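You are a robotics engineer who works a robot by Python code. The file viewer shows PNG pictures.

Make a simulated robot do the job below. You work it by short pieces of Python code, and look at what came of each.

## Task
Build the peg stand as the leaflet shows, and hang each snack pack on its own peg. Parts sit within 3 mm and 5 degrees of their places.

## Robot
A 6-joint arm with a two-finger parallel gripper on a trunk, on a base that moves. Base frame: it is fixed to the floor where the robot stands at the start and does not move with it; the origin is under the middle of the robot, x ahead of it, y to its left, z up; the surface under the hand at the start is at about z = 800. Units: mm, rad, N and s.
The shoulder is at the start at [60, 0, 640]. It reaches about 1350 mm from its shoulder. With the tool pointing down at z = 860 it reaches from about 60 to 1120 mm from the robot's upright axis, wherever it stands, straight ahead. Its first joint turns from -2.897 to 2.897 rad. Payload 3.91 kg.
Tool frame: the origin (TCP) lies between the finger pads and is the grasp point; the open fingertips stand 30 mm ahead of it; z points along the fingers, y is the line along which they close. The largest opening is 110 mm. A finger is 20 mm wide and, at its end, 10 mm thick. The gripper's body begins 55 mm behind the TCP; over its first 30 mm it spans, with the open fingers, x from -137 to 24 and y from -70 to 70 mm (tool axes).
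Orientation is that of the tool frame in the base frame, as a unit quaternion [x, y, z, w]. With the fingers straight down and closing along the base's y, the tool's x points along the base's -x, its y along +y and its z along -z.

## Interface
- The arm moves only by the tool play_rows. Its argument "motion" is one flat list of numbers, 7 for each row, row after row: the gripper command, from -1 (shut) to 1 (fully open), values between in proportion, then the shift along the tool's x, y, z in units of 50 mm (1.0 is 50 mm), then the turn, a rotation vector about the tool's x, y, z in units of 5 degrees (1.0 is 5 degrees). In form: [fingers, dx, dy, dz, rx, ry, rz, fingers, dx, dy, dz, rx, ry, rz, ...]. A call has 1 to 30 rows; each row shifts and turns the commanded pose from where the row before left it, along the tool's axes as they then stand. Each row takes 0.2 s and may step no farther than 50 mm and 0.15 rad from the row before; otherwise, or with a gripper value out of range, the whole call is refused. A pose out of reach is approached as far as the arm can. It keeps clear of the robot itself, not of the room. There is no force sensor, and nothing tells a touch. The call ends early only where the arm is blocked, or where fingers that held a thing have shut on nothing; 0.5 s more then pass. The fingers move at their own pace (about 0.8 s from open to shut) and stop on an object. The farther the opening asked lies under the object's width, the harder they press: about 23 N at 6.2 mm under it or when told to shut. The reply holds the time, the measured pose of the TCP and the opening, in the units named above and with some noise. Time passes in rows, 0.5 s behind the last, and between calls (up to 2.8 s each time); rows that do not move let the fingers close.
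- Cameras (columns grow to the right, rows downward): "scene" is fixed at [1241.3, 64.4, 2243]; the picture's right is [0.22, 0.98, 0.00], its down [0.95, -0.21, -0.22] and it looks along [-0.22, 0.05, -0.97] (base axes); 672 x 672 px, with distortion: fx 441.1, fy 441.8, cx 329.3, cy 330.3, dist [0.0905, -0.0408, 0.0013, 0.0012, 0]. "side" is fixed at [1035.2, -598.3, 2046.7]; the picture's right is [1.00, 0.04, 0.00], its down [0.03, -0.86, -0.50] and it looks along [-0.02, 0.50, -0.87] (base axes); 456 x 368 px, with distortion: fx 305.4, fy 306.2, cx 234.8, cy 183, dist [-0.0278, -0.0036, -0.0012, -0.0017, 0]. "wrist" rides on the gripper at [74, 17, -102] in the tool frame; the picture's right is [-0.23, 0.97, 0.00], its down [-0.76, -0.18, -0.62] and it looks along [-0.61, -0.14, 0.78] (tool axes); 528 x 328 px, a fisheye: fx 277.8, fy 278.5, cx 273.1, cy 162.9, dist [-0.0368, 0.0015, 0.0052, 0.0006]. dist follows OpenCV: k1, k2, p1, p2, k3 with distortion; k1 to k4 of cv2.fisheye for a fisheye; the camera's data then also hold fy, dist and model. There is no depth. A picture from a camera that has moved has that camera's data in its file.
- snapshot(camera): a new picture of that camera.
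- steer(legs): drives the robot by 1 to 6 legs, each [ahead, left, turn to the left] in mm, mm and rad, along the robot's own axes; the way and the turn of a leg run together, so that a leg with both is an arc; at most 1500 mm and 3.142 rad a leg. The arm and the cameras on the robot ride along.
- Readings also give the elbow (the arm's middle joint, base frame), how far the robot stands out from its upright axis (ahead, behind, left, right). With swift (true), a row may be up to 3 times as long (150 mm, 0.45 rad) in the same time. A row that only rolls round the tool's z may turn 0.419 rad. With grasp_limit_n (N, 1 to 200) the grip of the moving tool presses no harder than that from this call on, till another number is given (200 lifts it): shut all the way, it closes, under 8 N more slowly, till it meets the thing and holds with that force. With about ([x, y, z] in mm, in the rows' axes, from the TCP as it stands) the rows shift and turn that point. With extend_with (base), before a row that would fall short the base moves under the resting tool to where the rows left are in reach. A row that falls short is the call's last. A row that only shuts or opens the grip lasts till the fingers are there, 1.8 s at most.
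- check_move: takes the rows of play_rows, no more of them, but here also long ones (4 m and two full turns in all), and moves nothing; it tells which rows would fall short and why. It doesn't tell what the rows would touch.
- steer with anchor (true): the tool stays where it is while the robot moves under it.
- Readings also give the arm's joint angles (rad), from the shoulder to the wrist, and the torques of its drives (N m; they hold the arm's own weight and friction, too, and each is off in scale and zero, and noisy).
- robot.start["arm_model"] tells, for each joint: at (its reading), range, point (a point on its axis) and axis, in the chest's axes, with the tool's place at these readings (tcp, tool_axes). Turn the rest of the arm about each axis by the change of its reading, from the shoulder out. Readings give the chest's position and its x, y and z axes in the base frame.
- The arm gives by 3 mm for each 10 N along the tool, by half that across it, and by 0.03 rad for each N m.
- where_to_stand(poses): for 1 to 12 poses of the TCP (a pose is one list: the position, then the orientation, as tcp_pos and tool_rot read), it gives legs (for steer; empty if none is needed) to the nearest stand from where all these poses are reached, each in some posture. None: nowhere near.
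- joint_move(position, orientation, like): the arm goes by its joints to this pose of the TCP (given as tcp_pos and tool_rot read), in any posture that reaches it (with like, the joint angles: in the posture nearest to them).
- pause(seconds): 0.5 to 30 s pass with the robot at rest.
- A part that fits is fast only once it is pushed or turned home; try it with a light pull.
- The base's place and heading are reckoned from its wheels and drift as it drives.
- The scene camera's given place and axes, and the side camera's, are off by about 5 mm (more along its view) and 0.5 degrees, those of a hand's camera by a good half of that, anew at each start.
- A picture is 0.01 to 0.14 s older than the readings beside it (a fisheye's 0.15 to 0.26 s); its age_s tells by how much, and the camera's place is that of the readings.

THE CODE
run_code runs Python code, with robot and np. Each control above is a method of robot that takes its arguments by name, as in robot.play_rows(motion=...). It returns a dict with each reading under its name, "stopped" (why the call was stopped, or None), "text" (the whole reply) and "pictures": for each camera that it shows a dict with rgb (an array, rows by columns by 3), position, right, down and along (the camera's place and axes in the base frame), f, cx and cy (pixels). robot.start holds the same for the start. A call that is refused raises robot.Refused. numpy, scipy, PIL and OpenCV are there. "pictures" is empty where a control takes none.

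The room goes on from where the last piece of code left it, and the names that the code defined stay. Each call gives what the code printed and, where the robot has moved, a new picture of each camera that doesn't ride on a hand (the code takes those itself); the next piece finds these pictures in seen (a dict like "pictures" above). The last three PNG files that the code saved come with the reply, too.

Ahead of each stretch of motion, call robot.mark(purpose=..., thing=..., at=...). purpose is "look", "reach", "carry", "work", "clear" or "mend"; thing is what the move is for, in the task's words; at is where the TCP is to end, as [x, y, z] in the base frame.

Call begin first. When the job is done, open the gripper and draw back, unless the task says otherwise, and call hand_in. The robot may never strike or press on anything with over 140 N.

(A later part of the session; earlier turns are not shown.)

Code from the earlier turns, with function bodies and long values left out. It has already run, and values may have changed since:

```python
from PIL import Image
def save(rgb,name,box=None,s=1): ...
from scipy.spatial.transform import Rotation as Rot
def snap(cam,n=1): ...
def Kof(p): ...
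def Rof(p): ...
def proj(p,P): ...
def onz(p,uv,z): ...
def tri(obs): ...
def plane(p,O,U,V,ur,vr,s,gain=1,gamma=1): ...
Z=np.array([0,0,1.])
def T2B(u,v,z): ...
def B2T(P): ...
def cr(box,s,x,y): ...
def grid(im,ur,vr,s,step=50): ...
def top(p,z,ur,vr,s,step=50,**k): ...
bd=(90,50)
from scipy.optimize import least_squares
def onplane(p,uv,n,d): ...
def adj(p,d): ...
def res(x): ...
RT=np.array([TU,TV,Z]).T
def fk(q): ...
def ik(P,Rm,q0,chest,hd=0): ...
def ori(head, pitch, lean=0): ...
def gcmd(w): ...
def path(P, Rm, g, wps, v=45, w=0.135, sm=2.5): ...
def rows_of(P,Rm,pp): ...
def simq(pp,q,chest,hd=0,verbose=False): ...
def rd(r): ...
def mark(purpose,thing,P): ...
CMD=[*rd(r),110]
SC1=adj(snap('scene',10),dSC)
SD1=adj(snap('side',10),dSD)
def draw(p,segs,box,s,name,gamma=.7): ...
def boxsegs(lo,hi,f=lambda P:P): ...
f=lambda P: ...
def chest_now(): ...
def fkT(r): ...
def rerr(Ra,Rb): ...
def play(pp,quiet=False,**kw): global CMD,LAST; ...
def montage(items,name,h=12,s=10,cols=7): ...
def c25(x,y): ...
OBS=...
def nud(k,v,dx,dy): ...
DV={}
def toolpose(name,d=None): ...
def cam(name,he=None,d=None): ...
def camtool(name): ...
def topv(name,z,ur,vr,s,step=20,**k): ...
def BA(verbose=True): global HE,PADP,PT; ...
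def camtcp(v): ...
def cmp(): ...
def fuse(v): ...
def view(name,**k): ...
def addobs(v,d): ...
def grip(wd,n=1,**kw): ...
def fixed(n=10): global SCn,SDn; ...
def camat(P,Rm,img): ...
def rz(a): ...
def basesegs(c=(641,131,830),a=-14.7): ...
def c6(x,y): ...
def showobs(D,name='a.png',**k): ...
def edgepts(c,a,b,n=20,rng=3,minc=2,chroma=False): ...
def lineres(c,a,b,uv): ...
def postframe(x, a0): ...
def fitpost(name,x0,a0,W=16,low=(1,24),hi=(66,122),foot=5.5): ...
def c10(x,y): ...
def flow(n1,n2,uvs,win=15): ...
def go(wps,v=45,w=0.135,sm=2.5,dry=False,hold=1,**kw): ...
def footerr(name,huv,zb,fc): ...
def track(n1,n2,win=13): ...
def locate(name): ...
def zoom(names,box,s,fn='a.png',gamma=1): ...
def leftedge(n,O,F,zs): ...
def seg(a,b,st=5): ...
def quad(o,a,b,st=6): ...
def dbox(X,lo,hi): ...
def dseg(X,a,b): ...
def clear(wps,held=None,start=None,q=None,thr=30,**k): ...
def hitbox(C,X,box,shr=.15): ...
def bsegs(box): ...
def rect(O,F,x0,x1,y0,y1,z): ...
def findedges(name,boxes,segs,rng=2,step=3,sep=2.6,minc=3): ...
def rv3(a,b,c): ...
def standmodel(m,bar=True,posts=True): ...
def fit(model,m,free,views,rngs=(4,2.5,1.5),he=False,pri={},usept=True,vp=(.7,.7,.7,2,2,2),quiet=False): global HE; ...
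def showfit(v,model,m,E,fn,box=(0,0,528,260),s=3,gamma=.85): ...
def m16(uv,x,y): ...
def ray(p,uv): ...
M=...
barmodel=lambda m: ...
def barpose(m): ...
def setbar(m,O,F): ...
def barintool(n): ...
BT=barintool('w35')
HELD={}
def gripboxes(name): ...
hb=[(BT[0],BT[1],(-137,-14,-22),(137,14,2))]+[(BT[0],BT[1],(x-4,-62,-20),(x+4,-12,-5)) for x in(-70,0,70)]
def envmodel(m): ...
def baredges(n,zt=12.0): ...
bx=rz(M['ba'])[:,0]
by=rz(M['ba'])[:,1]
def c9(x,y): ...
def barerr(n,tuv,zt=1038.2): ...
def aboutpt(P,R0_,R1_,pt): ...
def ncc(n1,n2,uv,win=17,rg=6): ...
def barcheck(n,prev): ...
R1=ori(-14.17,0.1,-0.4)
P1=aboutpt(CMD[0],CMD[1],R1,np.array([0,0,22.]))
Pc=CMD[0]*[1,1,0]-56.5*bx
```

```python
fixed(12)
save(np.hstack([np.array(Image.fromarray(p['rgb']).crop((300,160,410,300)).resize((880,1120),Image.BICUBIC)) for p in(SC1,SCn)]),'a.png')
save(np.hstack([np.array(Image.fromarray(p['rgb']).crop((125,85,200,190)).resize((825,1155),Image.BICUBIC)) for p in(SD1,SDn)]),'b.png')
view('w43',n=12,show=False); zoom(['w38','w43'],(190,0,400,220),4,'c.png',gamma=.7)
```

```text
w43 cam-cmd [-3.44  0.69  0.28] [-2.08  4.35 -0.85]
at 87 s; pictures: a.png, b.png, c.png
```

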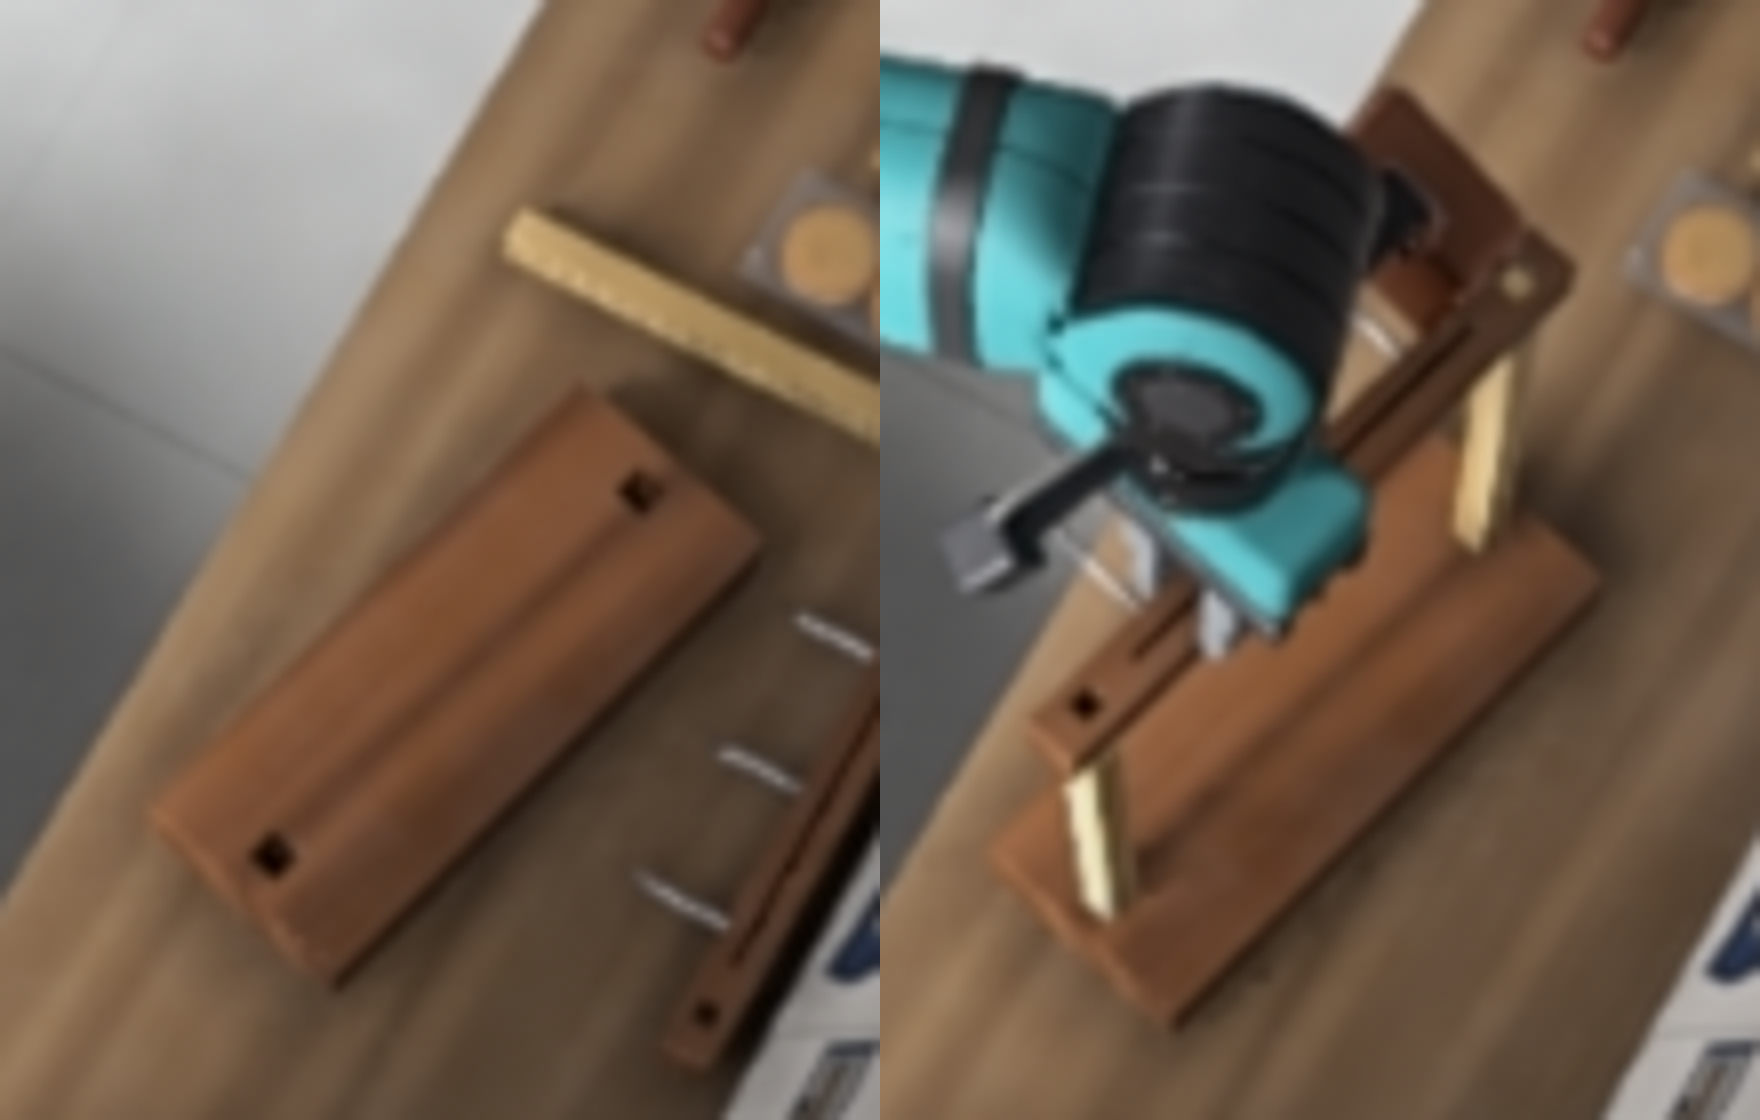

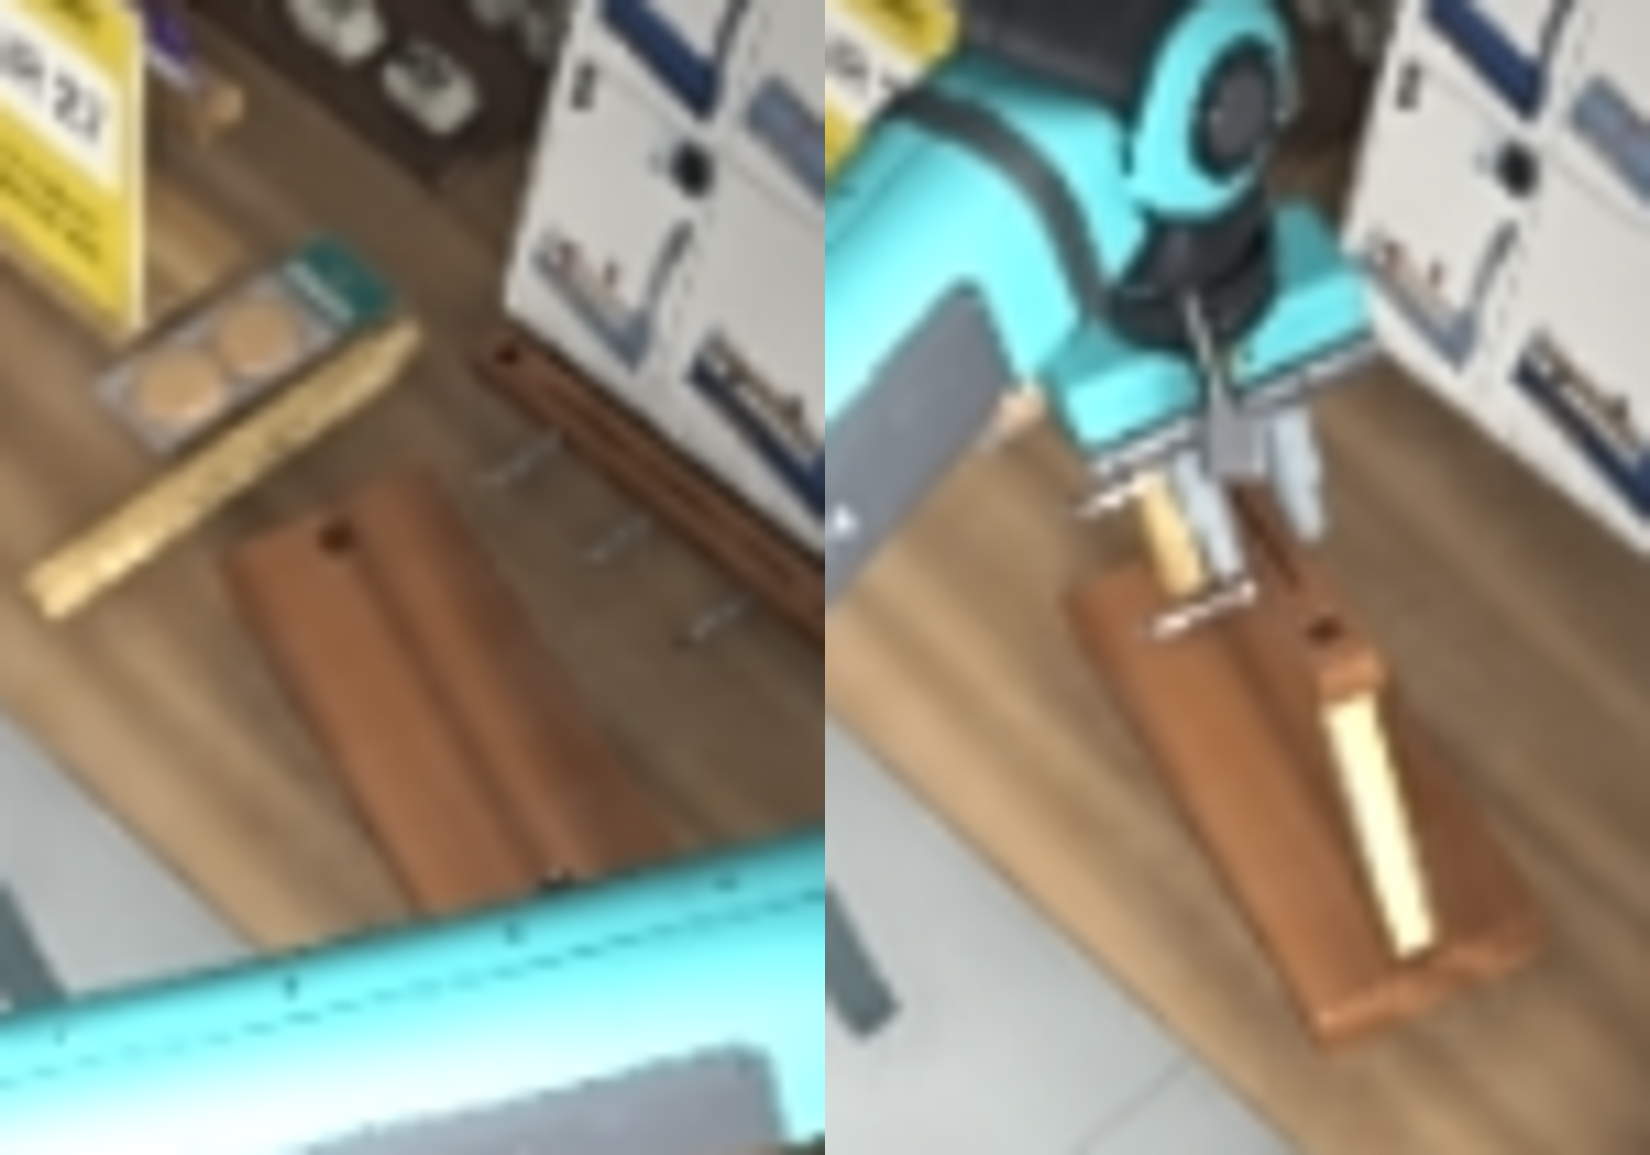

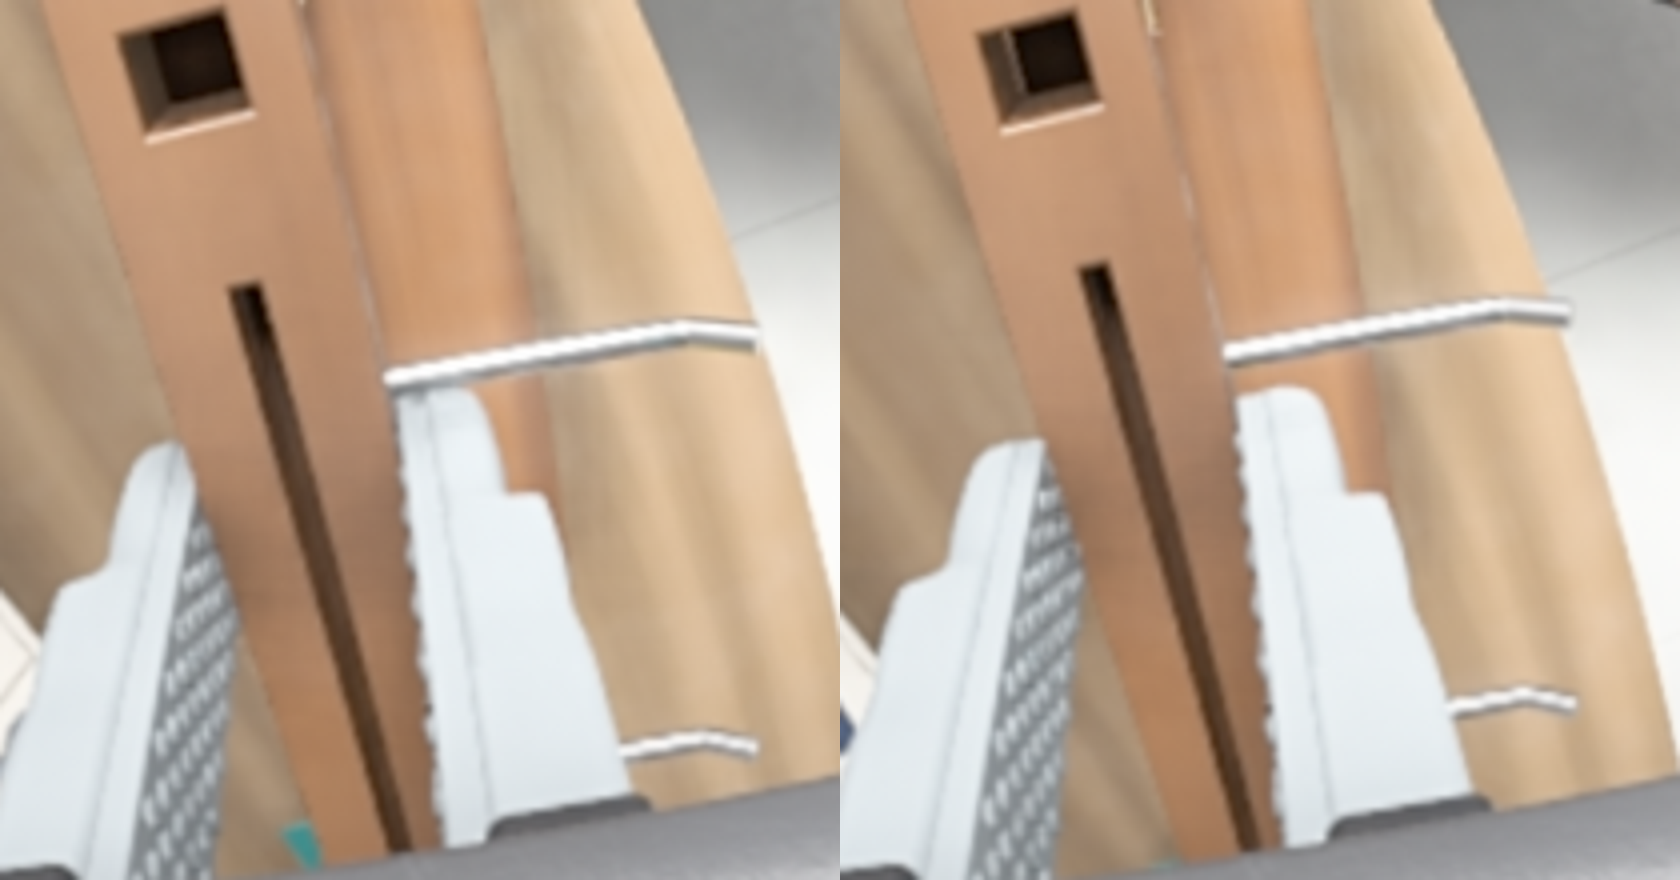

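```python
def toT(p):
    q=dict(p); q['position']=B2T(p['position'])
    for k in['right','down','along']: q[k]=RT.T@p[k]
    return q
sc,sd=toT(SCn),toT(SDn)
s8=lambda x,y:np.array(cr((300,160),8,x%880,y)); s11=lambda x,y:np.array(cr((125,85),11,x%825,y))
print('FR0',tri([(sc,s8(150,813)),(sd,cr(bd,6,463,748))]));print('FR1',tri([(sc,s8(988,850)),(sd,s11(1318,1030))]))
print('BR0',tri([(sc,s8(333,980)),(sd,cr(bd,6,587,684))]));print('BR1',tri([(sc,s8(1174,1020)),(sd,s11(1550,918))]))
print('BL',onz(sc,[s8(765,537),s8(1604,577)],831),'FL',onz(sd,[s11(217,556),s11(1057,590)],831))
print('FR',onz(sc,[s8(150,813),s8(988,850)],831),onz(sd,[cr(bd,6,463,748),s11(1318,1030)],831))
print('holeR',tri([(sc,s8(1086,705)),(sd,s11(1323,629))]))
for z_ in(1050,1060,1070): print('holeL',onz(sc,s8(1516,283),z_))
for k,uv in {'lk1':(446,452),'lk2':(403,418),'lk3':(302,291),'lk4':(232,267),'leaf2BR':(253,90)}.items(): OBS[k]['w43']=c25(*uv)
locate('w43')
MB=dict(M); P,Rm=toolpose('w43'); setbar(MB,P+Rm@(BT[0]+[0,0,8]),Rm@BT[1]); MB['rW']=11.8
barmodel=lambda m: (lambda B,S:(B[1:],S[12:]))(*standmodel(m,True,False))
ct=camtool('w37'); o,F=BT
ref=[onplane(ct,c25(*u),(0,0,1),z_) for u,z_ in[((566,90),12),((634,71),12),((548,21),12),((628,178),12),((948,210),22.5),((948,468),22.5),((719,237),26.5)]]
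new=[c25(*u) for u in[(575,83),(639,66),(560,20),(634,165),(931,195),(935,441),(717,221)]]
f=least_squares(lambda x:(proj(ct,np.array(ref)@Rot.from_rotvec([0,x[2]/1000,0]).as_matrix().T+[x[0],0,x[1]])-new).ravel(),[0,8,0]);print('grip change dx,dz,pitch',f.x,f.fun)
def drawfix(p,segs,box,s,fn): draw(p,segs,box,s,fn,gamma=.8)
M2=dict(M); M2['bu']+=21*bx[0]; M2['bv']+=21*bx[1]
save(np.vstack([top(p,831,(470,850),(0,240),4,10) for p in(SC1,SCn)]),'a.png')
```

```text
FR0 (array([757.58,  40.96, 825.58]), [array([-0. , -0.4]), array([0.3, 0.1])])
FR1 (array([782.34,  34.55, 826.71]), [array([-0.,  0.]), array([-0., -0.])])
BR0 (array([787.04, 145.92, 831.82]), [array([-0. , -0.3]), array([0.2, 0.1])])
BR1 (array([810.5 , 140.34, 825.68]), [array([-0. ,  0.4]), array([-0.2, -0.1])])
BL [[523.17 212.45 831.  ]
 [547.91 205.61 831.  ]] FL [[496.69 111.82 831.  ]
 [517.54 104.22 831.  ]]
FR [[760.57  42.83 831.  ]
 [783.63  35.45 831.  ]] [[759.61  39.   831.  ]
 [784.98  33.44 831.  ]]
holeR (array([ 789.54,   88.04, 1056.67]), [array([-0. , -0.2]), array([0.1, 0. ])])
holeL [ 566.71  144.82 1050.  ]
holeL [ 572.26  146.48 1060.  ]
holeL [ 577.81  148.14 1070.  ]
w43 located [ 736.86  101.23 1081.71] -cmd [-2.99 -0.44  0.71] [-1.84  5.99  6.37]
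grip change dx,dz,pitch [-1.2  10.52 14.41] [ 0.52  0.25  0.05  0.13 -0.06  0.05 -0.28 -0.12  0.36 -0.17  0.48 -0.02  0.15 -0.35]
at 87 s; pictures: a.png
```

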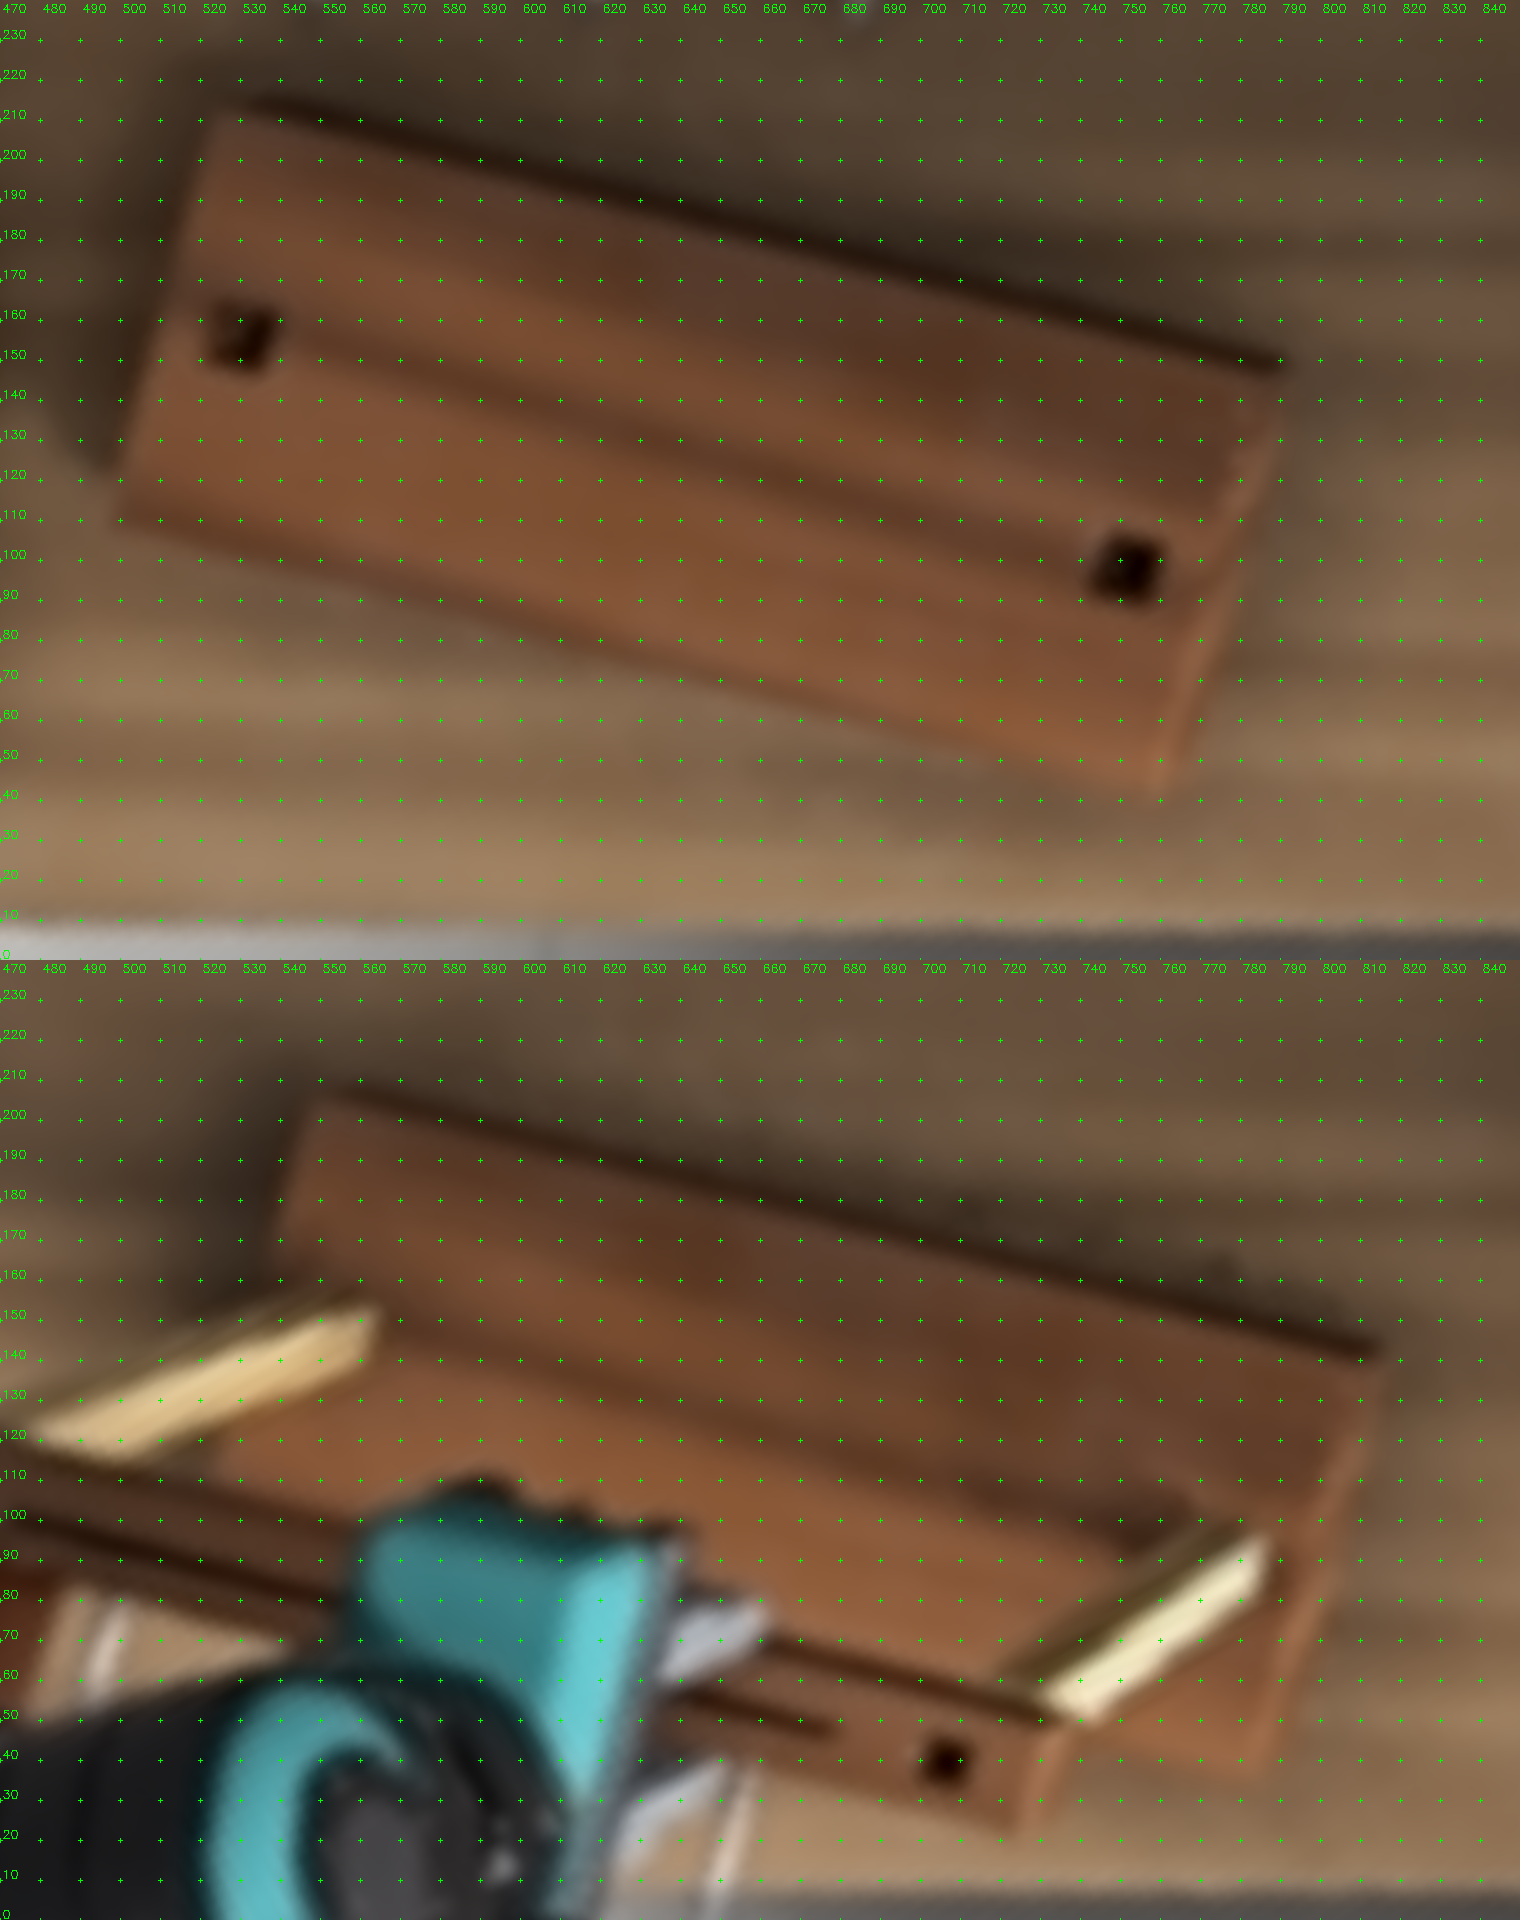

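```python
mark('mend','crossbar, back down onto the posts',CMD[0]-15*bx-19*Z)
go([(CMD[0]-2*bx-0.3*by-2*Z,None,None,2),(CMD[0]-4.5*bx-0.3*by-6*Z,None,None,3)],sm=.5,hold=2); view('w44',show=False)
zoom(['w43','w44'],(190,0,400,220),4,'c.png',gamma=.7)
SCp=SCn; fixed(6)
def twoscene(a,b,fn='a.png'): save(np.hstack([np.array(Image.fromarray(p['rgb']).crop((300,170,410,300)).resize((770,910),Image.BICUBIC)) for p in(a,b)]),fn)
twoscene(SCp,SCn)
```

```text
t 88.3 cmd [ 735.42  102.49 1075.  ] dP [-1.17 -0.48 -0.6 ] dR [-1.52  1.97 -1.41] | fk [-3.79 -3.46  1.2 ] [ 0.46 -1.26  0.32] w 23.1 stop None
   q [-1.138, -0.127, 0.0, 1.695, 0.002, 1.58, -1.028] tau [-0.18, -19.99, -2.3, -21.99, 0.1, 0.48, 0.36] chest [494.7, -259.0, 639.1]
w44 cam-cmd [-1.52  0.82  1.03] [-1.68 -0.98 -0.88]
at 88 s; pictures: scene, side, c.png, a.png
```

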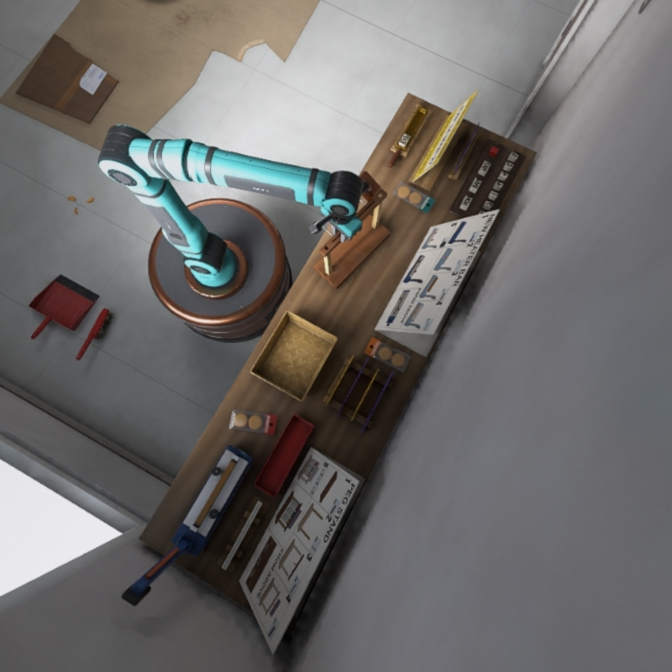

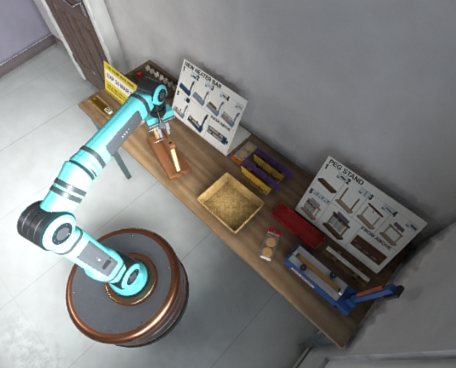

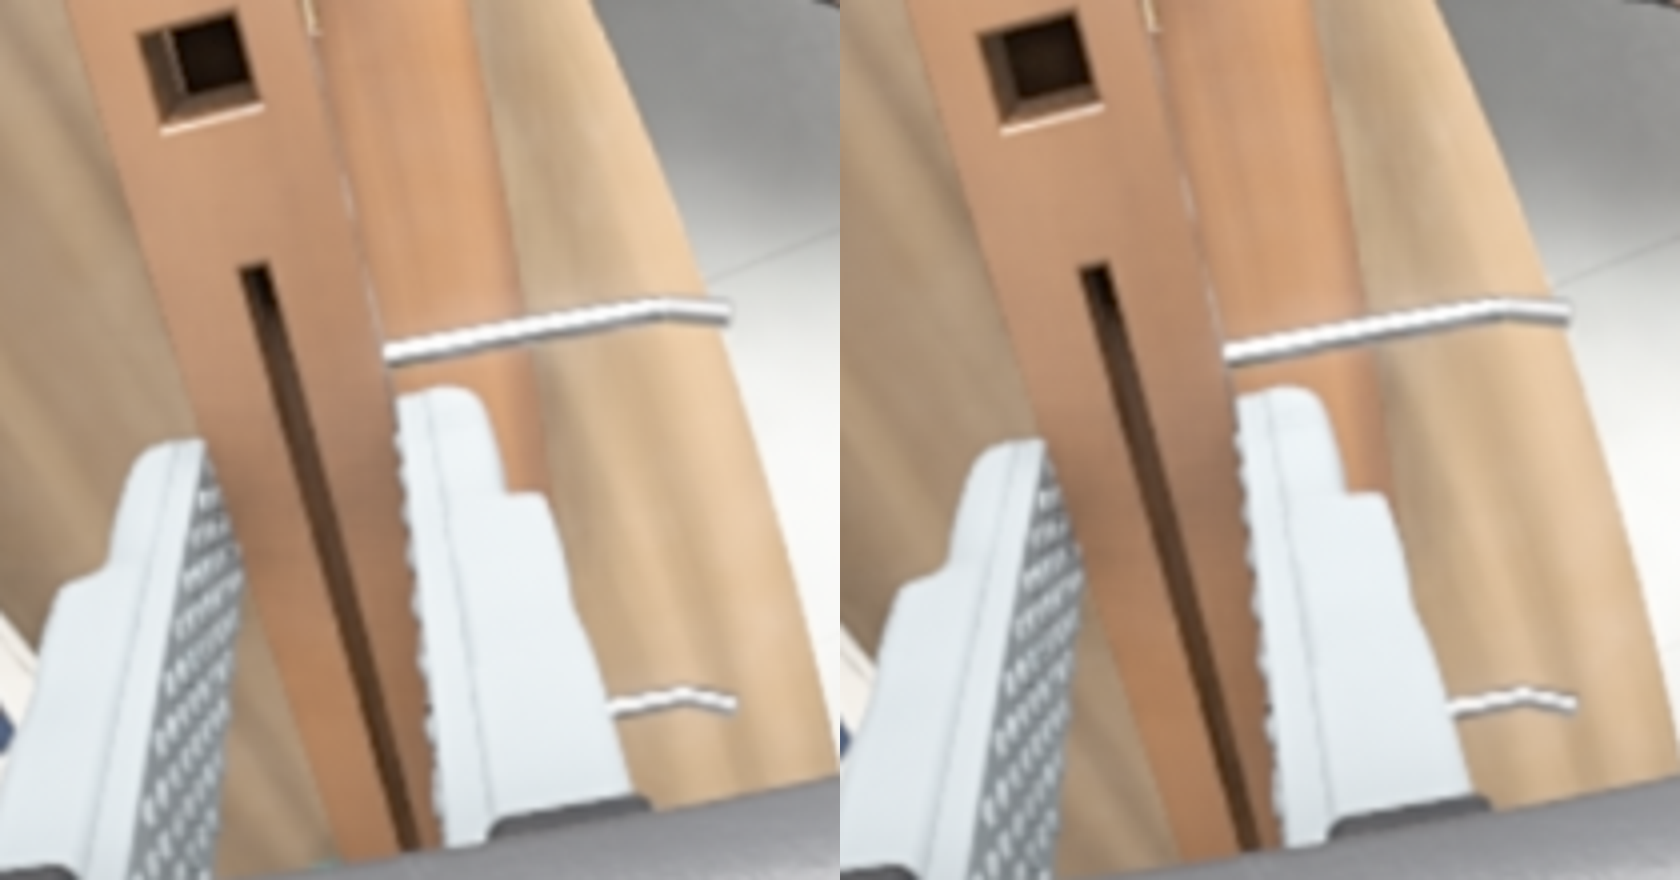

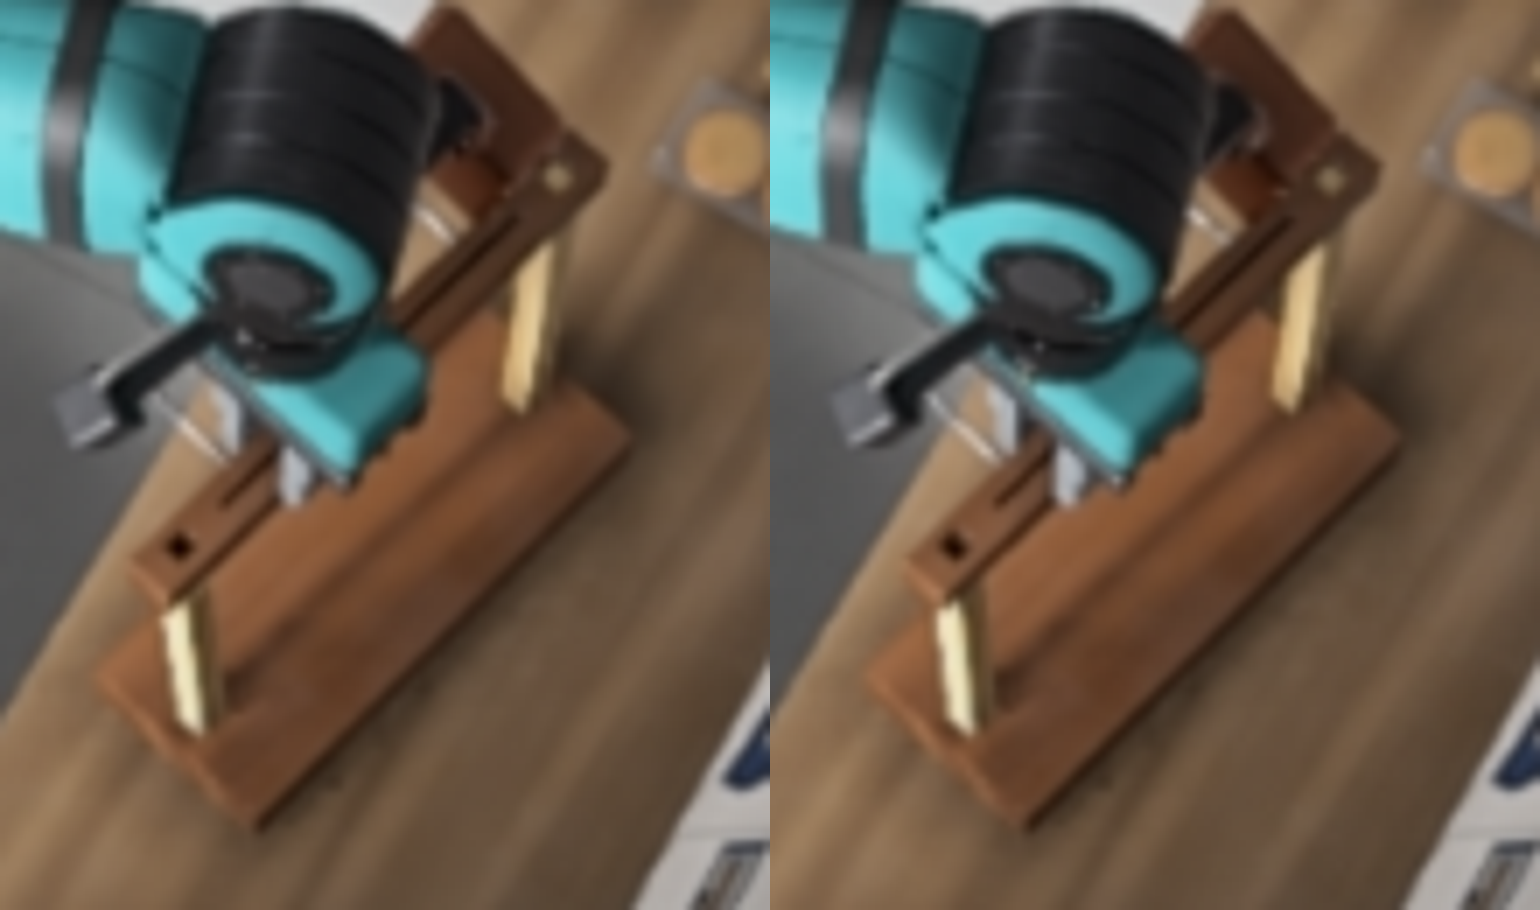

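```python
P=CMD[0]-10.3*bx
go([(P-4*Z,None,None,4),(P-17*Z,None,None,4)],sm=1,hold=2); view('w45',show=False)
zoom(['w44','w45'],(190,0,400,220),4,'c.png',gamma=1)
SCp=SCn; fixed(6); twoscene(SCp,SCn)
track('w43','w45'); locate('w45')
```

```text
t 90.2 cmd [ 725.43  105.01 1058.  ] dP [-1.09 -1.76  4.2 ] dR [ 2.36  2.91 -4.12] | fk [-4.21 -3.49  5.46] [4.39 0.92 0.34] w 23.1 stop None
   q [-1.155, -0.12, 0.0, 1.712, 0.003, 1.552, -1.011] tau [-0.34, -13.16, -1.29, -16.91, 0.24, 0.6, 0.44] chest [494.5, -259.2, 639.1]
w45 cam-cmd [-1.93 -0.13  4.51] [ 2.84  2.35 -1.05]
tracked ['lk1', 'lk2', 'lk3', 'lk4', 'leaf2BR']
w45 located [ 723.62  103.28 1062.93] -cmd [-1.81 -1.73  4.93] [3.6  3.29 5.85]
at 90 s; pictures: scene, side, c.png, a.png
```

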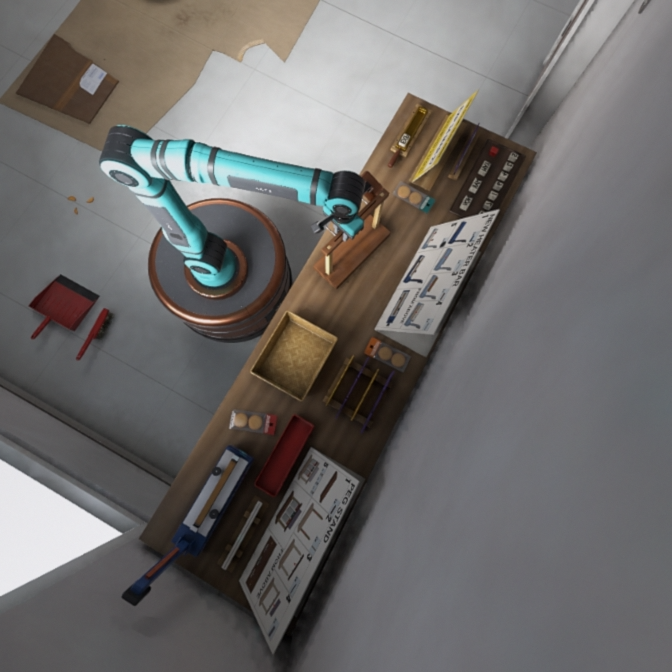

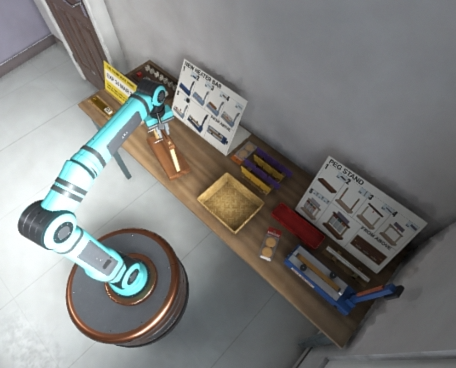

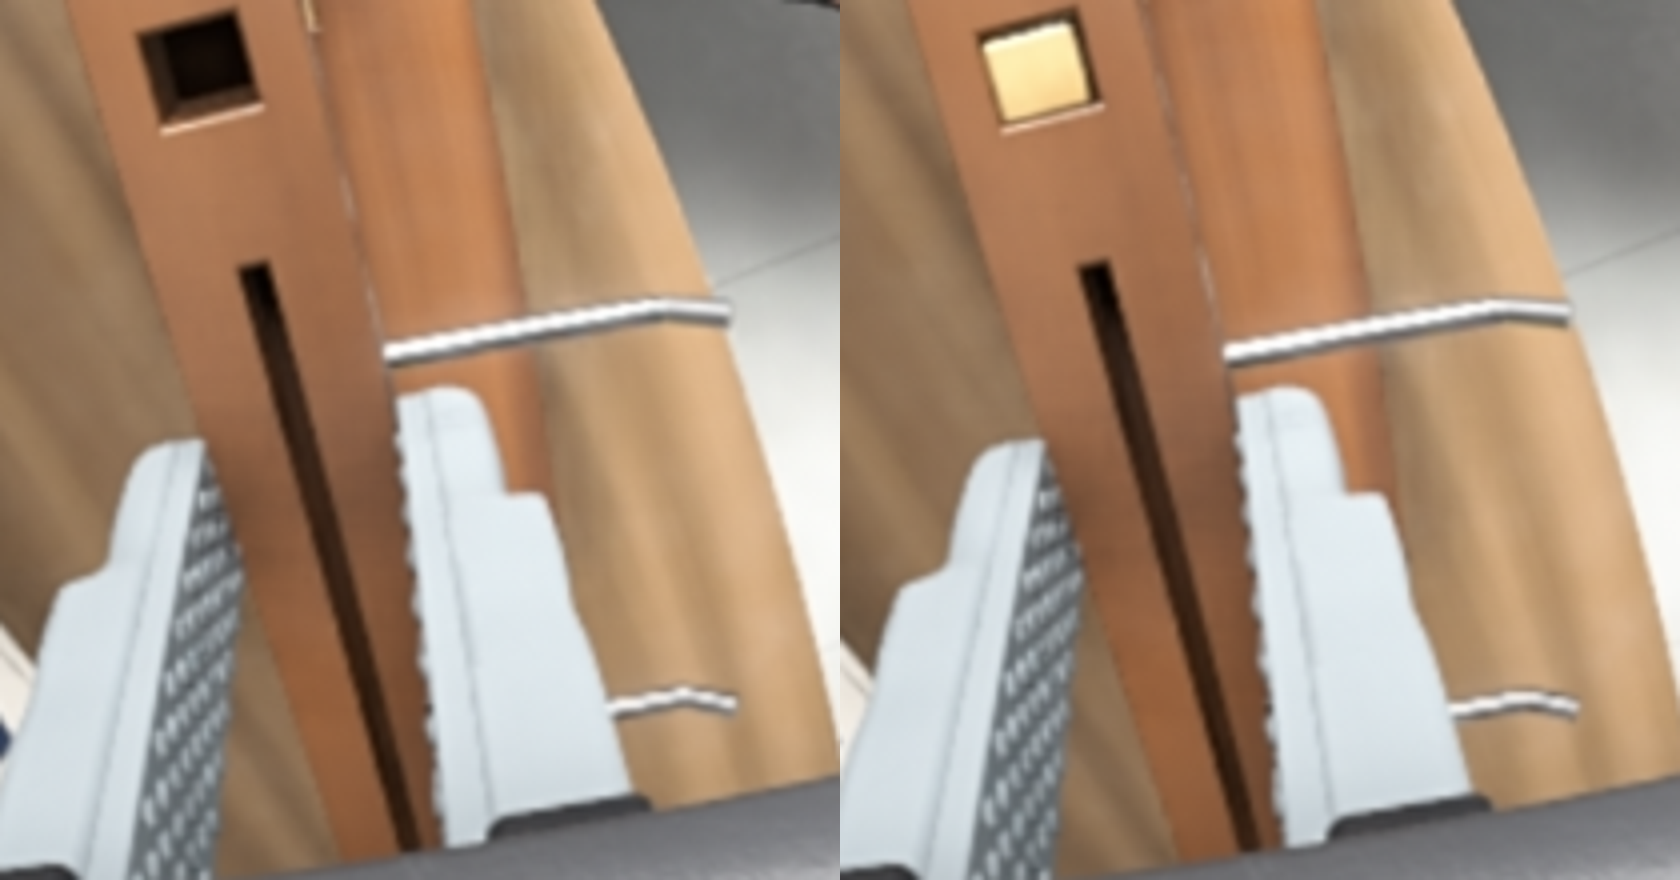

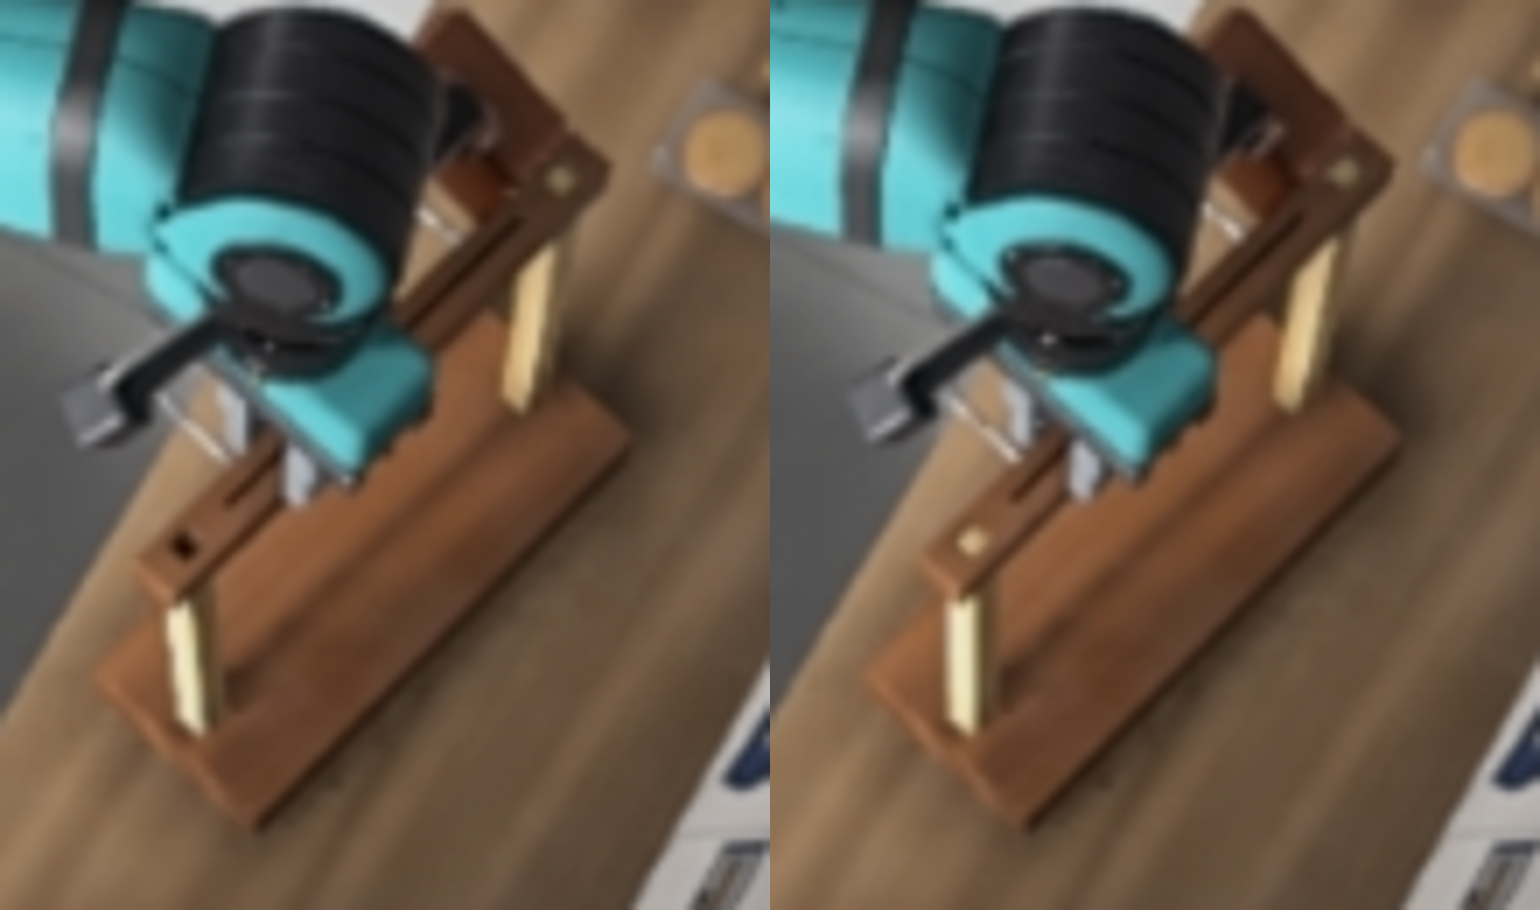

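```python
mark('clear','crossbar',CMD[0]+30*Z)
go([(CMD[0]+3.5*Z,None,None,4)],sm=.5,hold=0,quiet=True)
grip(38,quiet=True)
Pc=CMD[0]*[1,1,0]-57.7*bx
mark('work','crossbar, press home over the right post',Pc+100*bx+1069*Z)
go([(CMD[0]+18*Z,None,None,20),(Pc+100*bx+1088*Z,None,None,25)],sm=1.5,hold=2); view('w46',n=10)
SCp=SCn; fixed(6); twoscene(SCp,SCn)
```

```text
t 90.8 cmd [ 725.43  105.01 1061.5 ] dP [-0.76  0.27  1.6 ] dR [ 0.42  2.44 -1.41] | fk [-4.08 -2.95  2.35] [1.52 2.16 0.3 ] w 23.1 stop None
t 91.5 cmd [ 725.43  105.01 1061.5 ] dP [-1.15 -0.34 -0.2 ] dR [-0.57 -1.91 -1.4 ] | fk [-4.43 -3.66  0.63] [ 2.04 -2.99 -1.69] w 38.3 stop None
t 93.0 cmd [ 766.44   94.66 1088.  ] dP [-2.    0.57 -1.1 ] dR [-1.52  1.97 -1.41] | fk [-4.9  -2.88  1.16] [ 2.08 -2.48  0.41] w 38.3 stop None
   q [-1.086, -0.15, 0.0, 1.693, 0.0, 1.604, -1.08] tau [-0.35, -17.1, -1.45, -22.74, 0.1, 0.32, 0.32] chest [494.7, -259.1, 639.1]
w46 cam-cmd [-2.92  1.66  0.81] [-0.   -0.74 -0.11]
at 93 s; pictures: scene, side, w46.png, a.png
```

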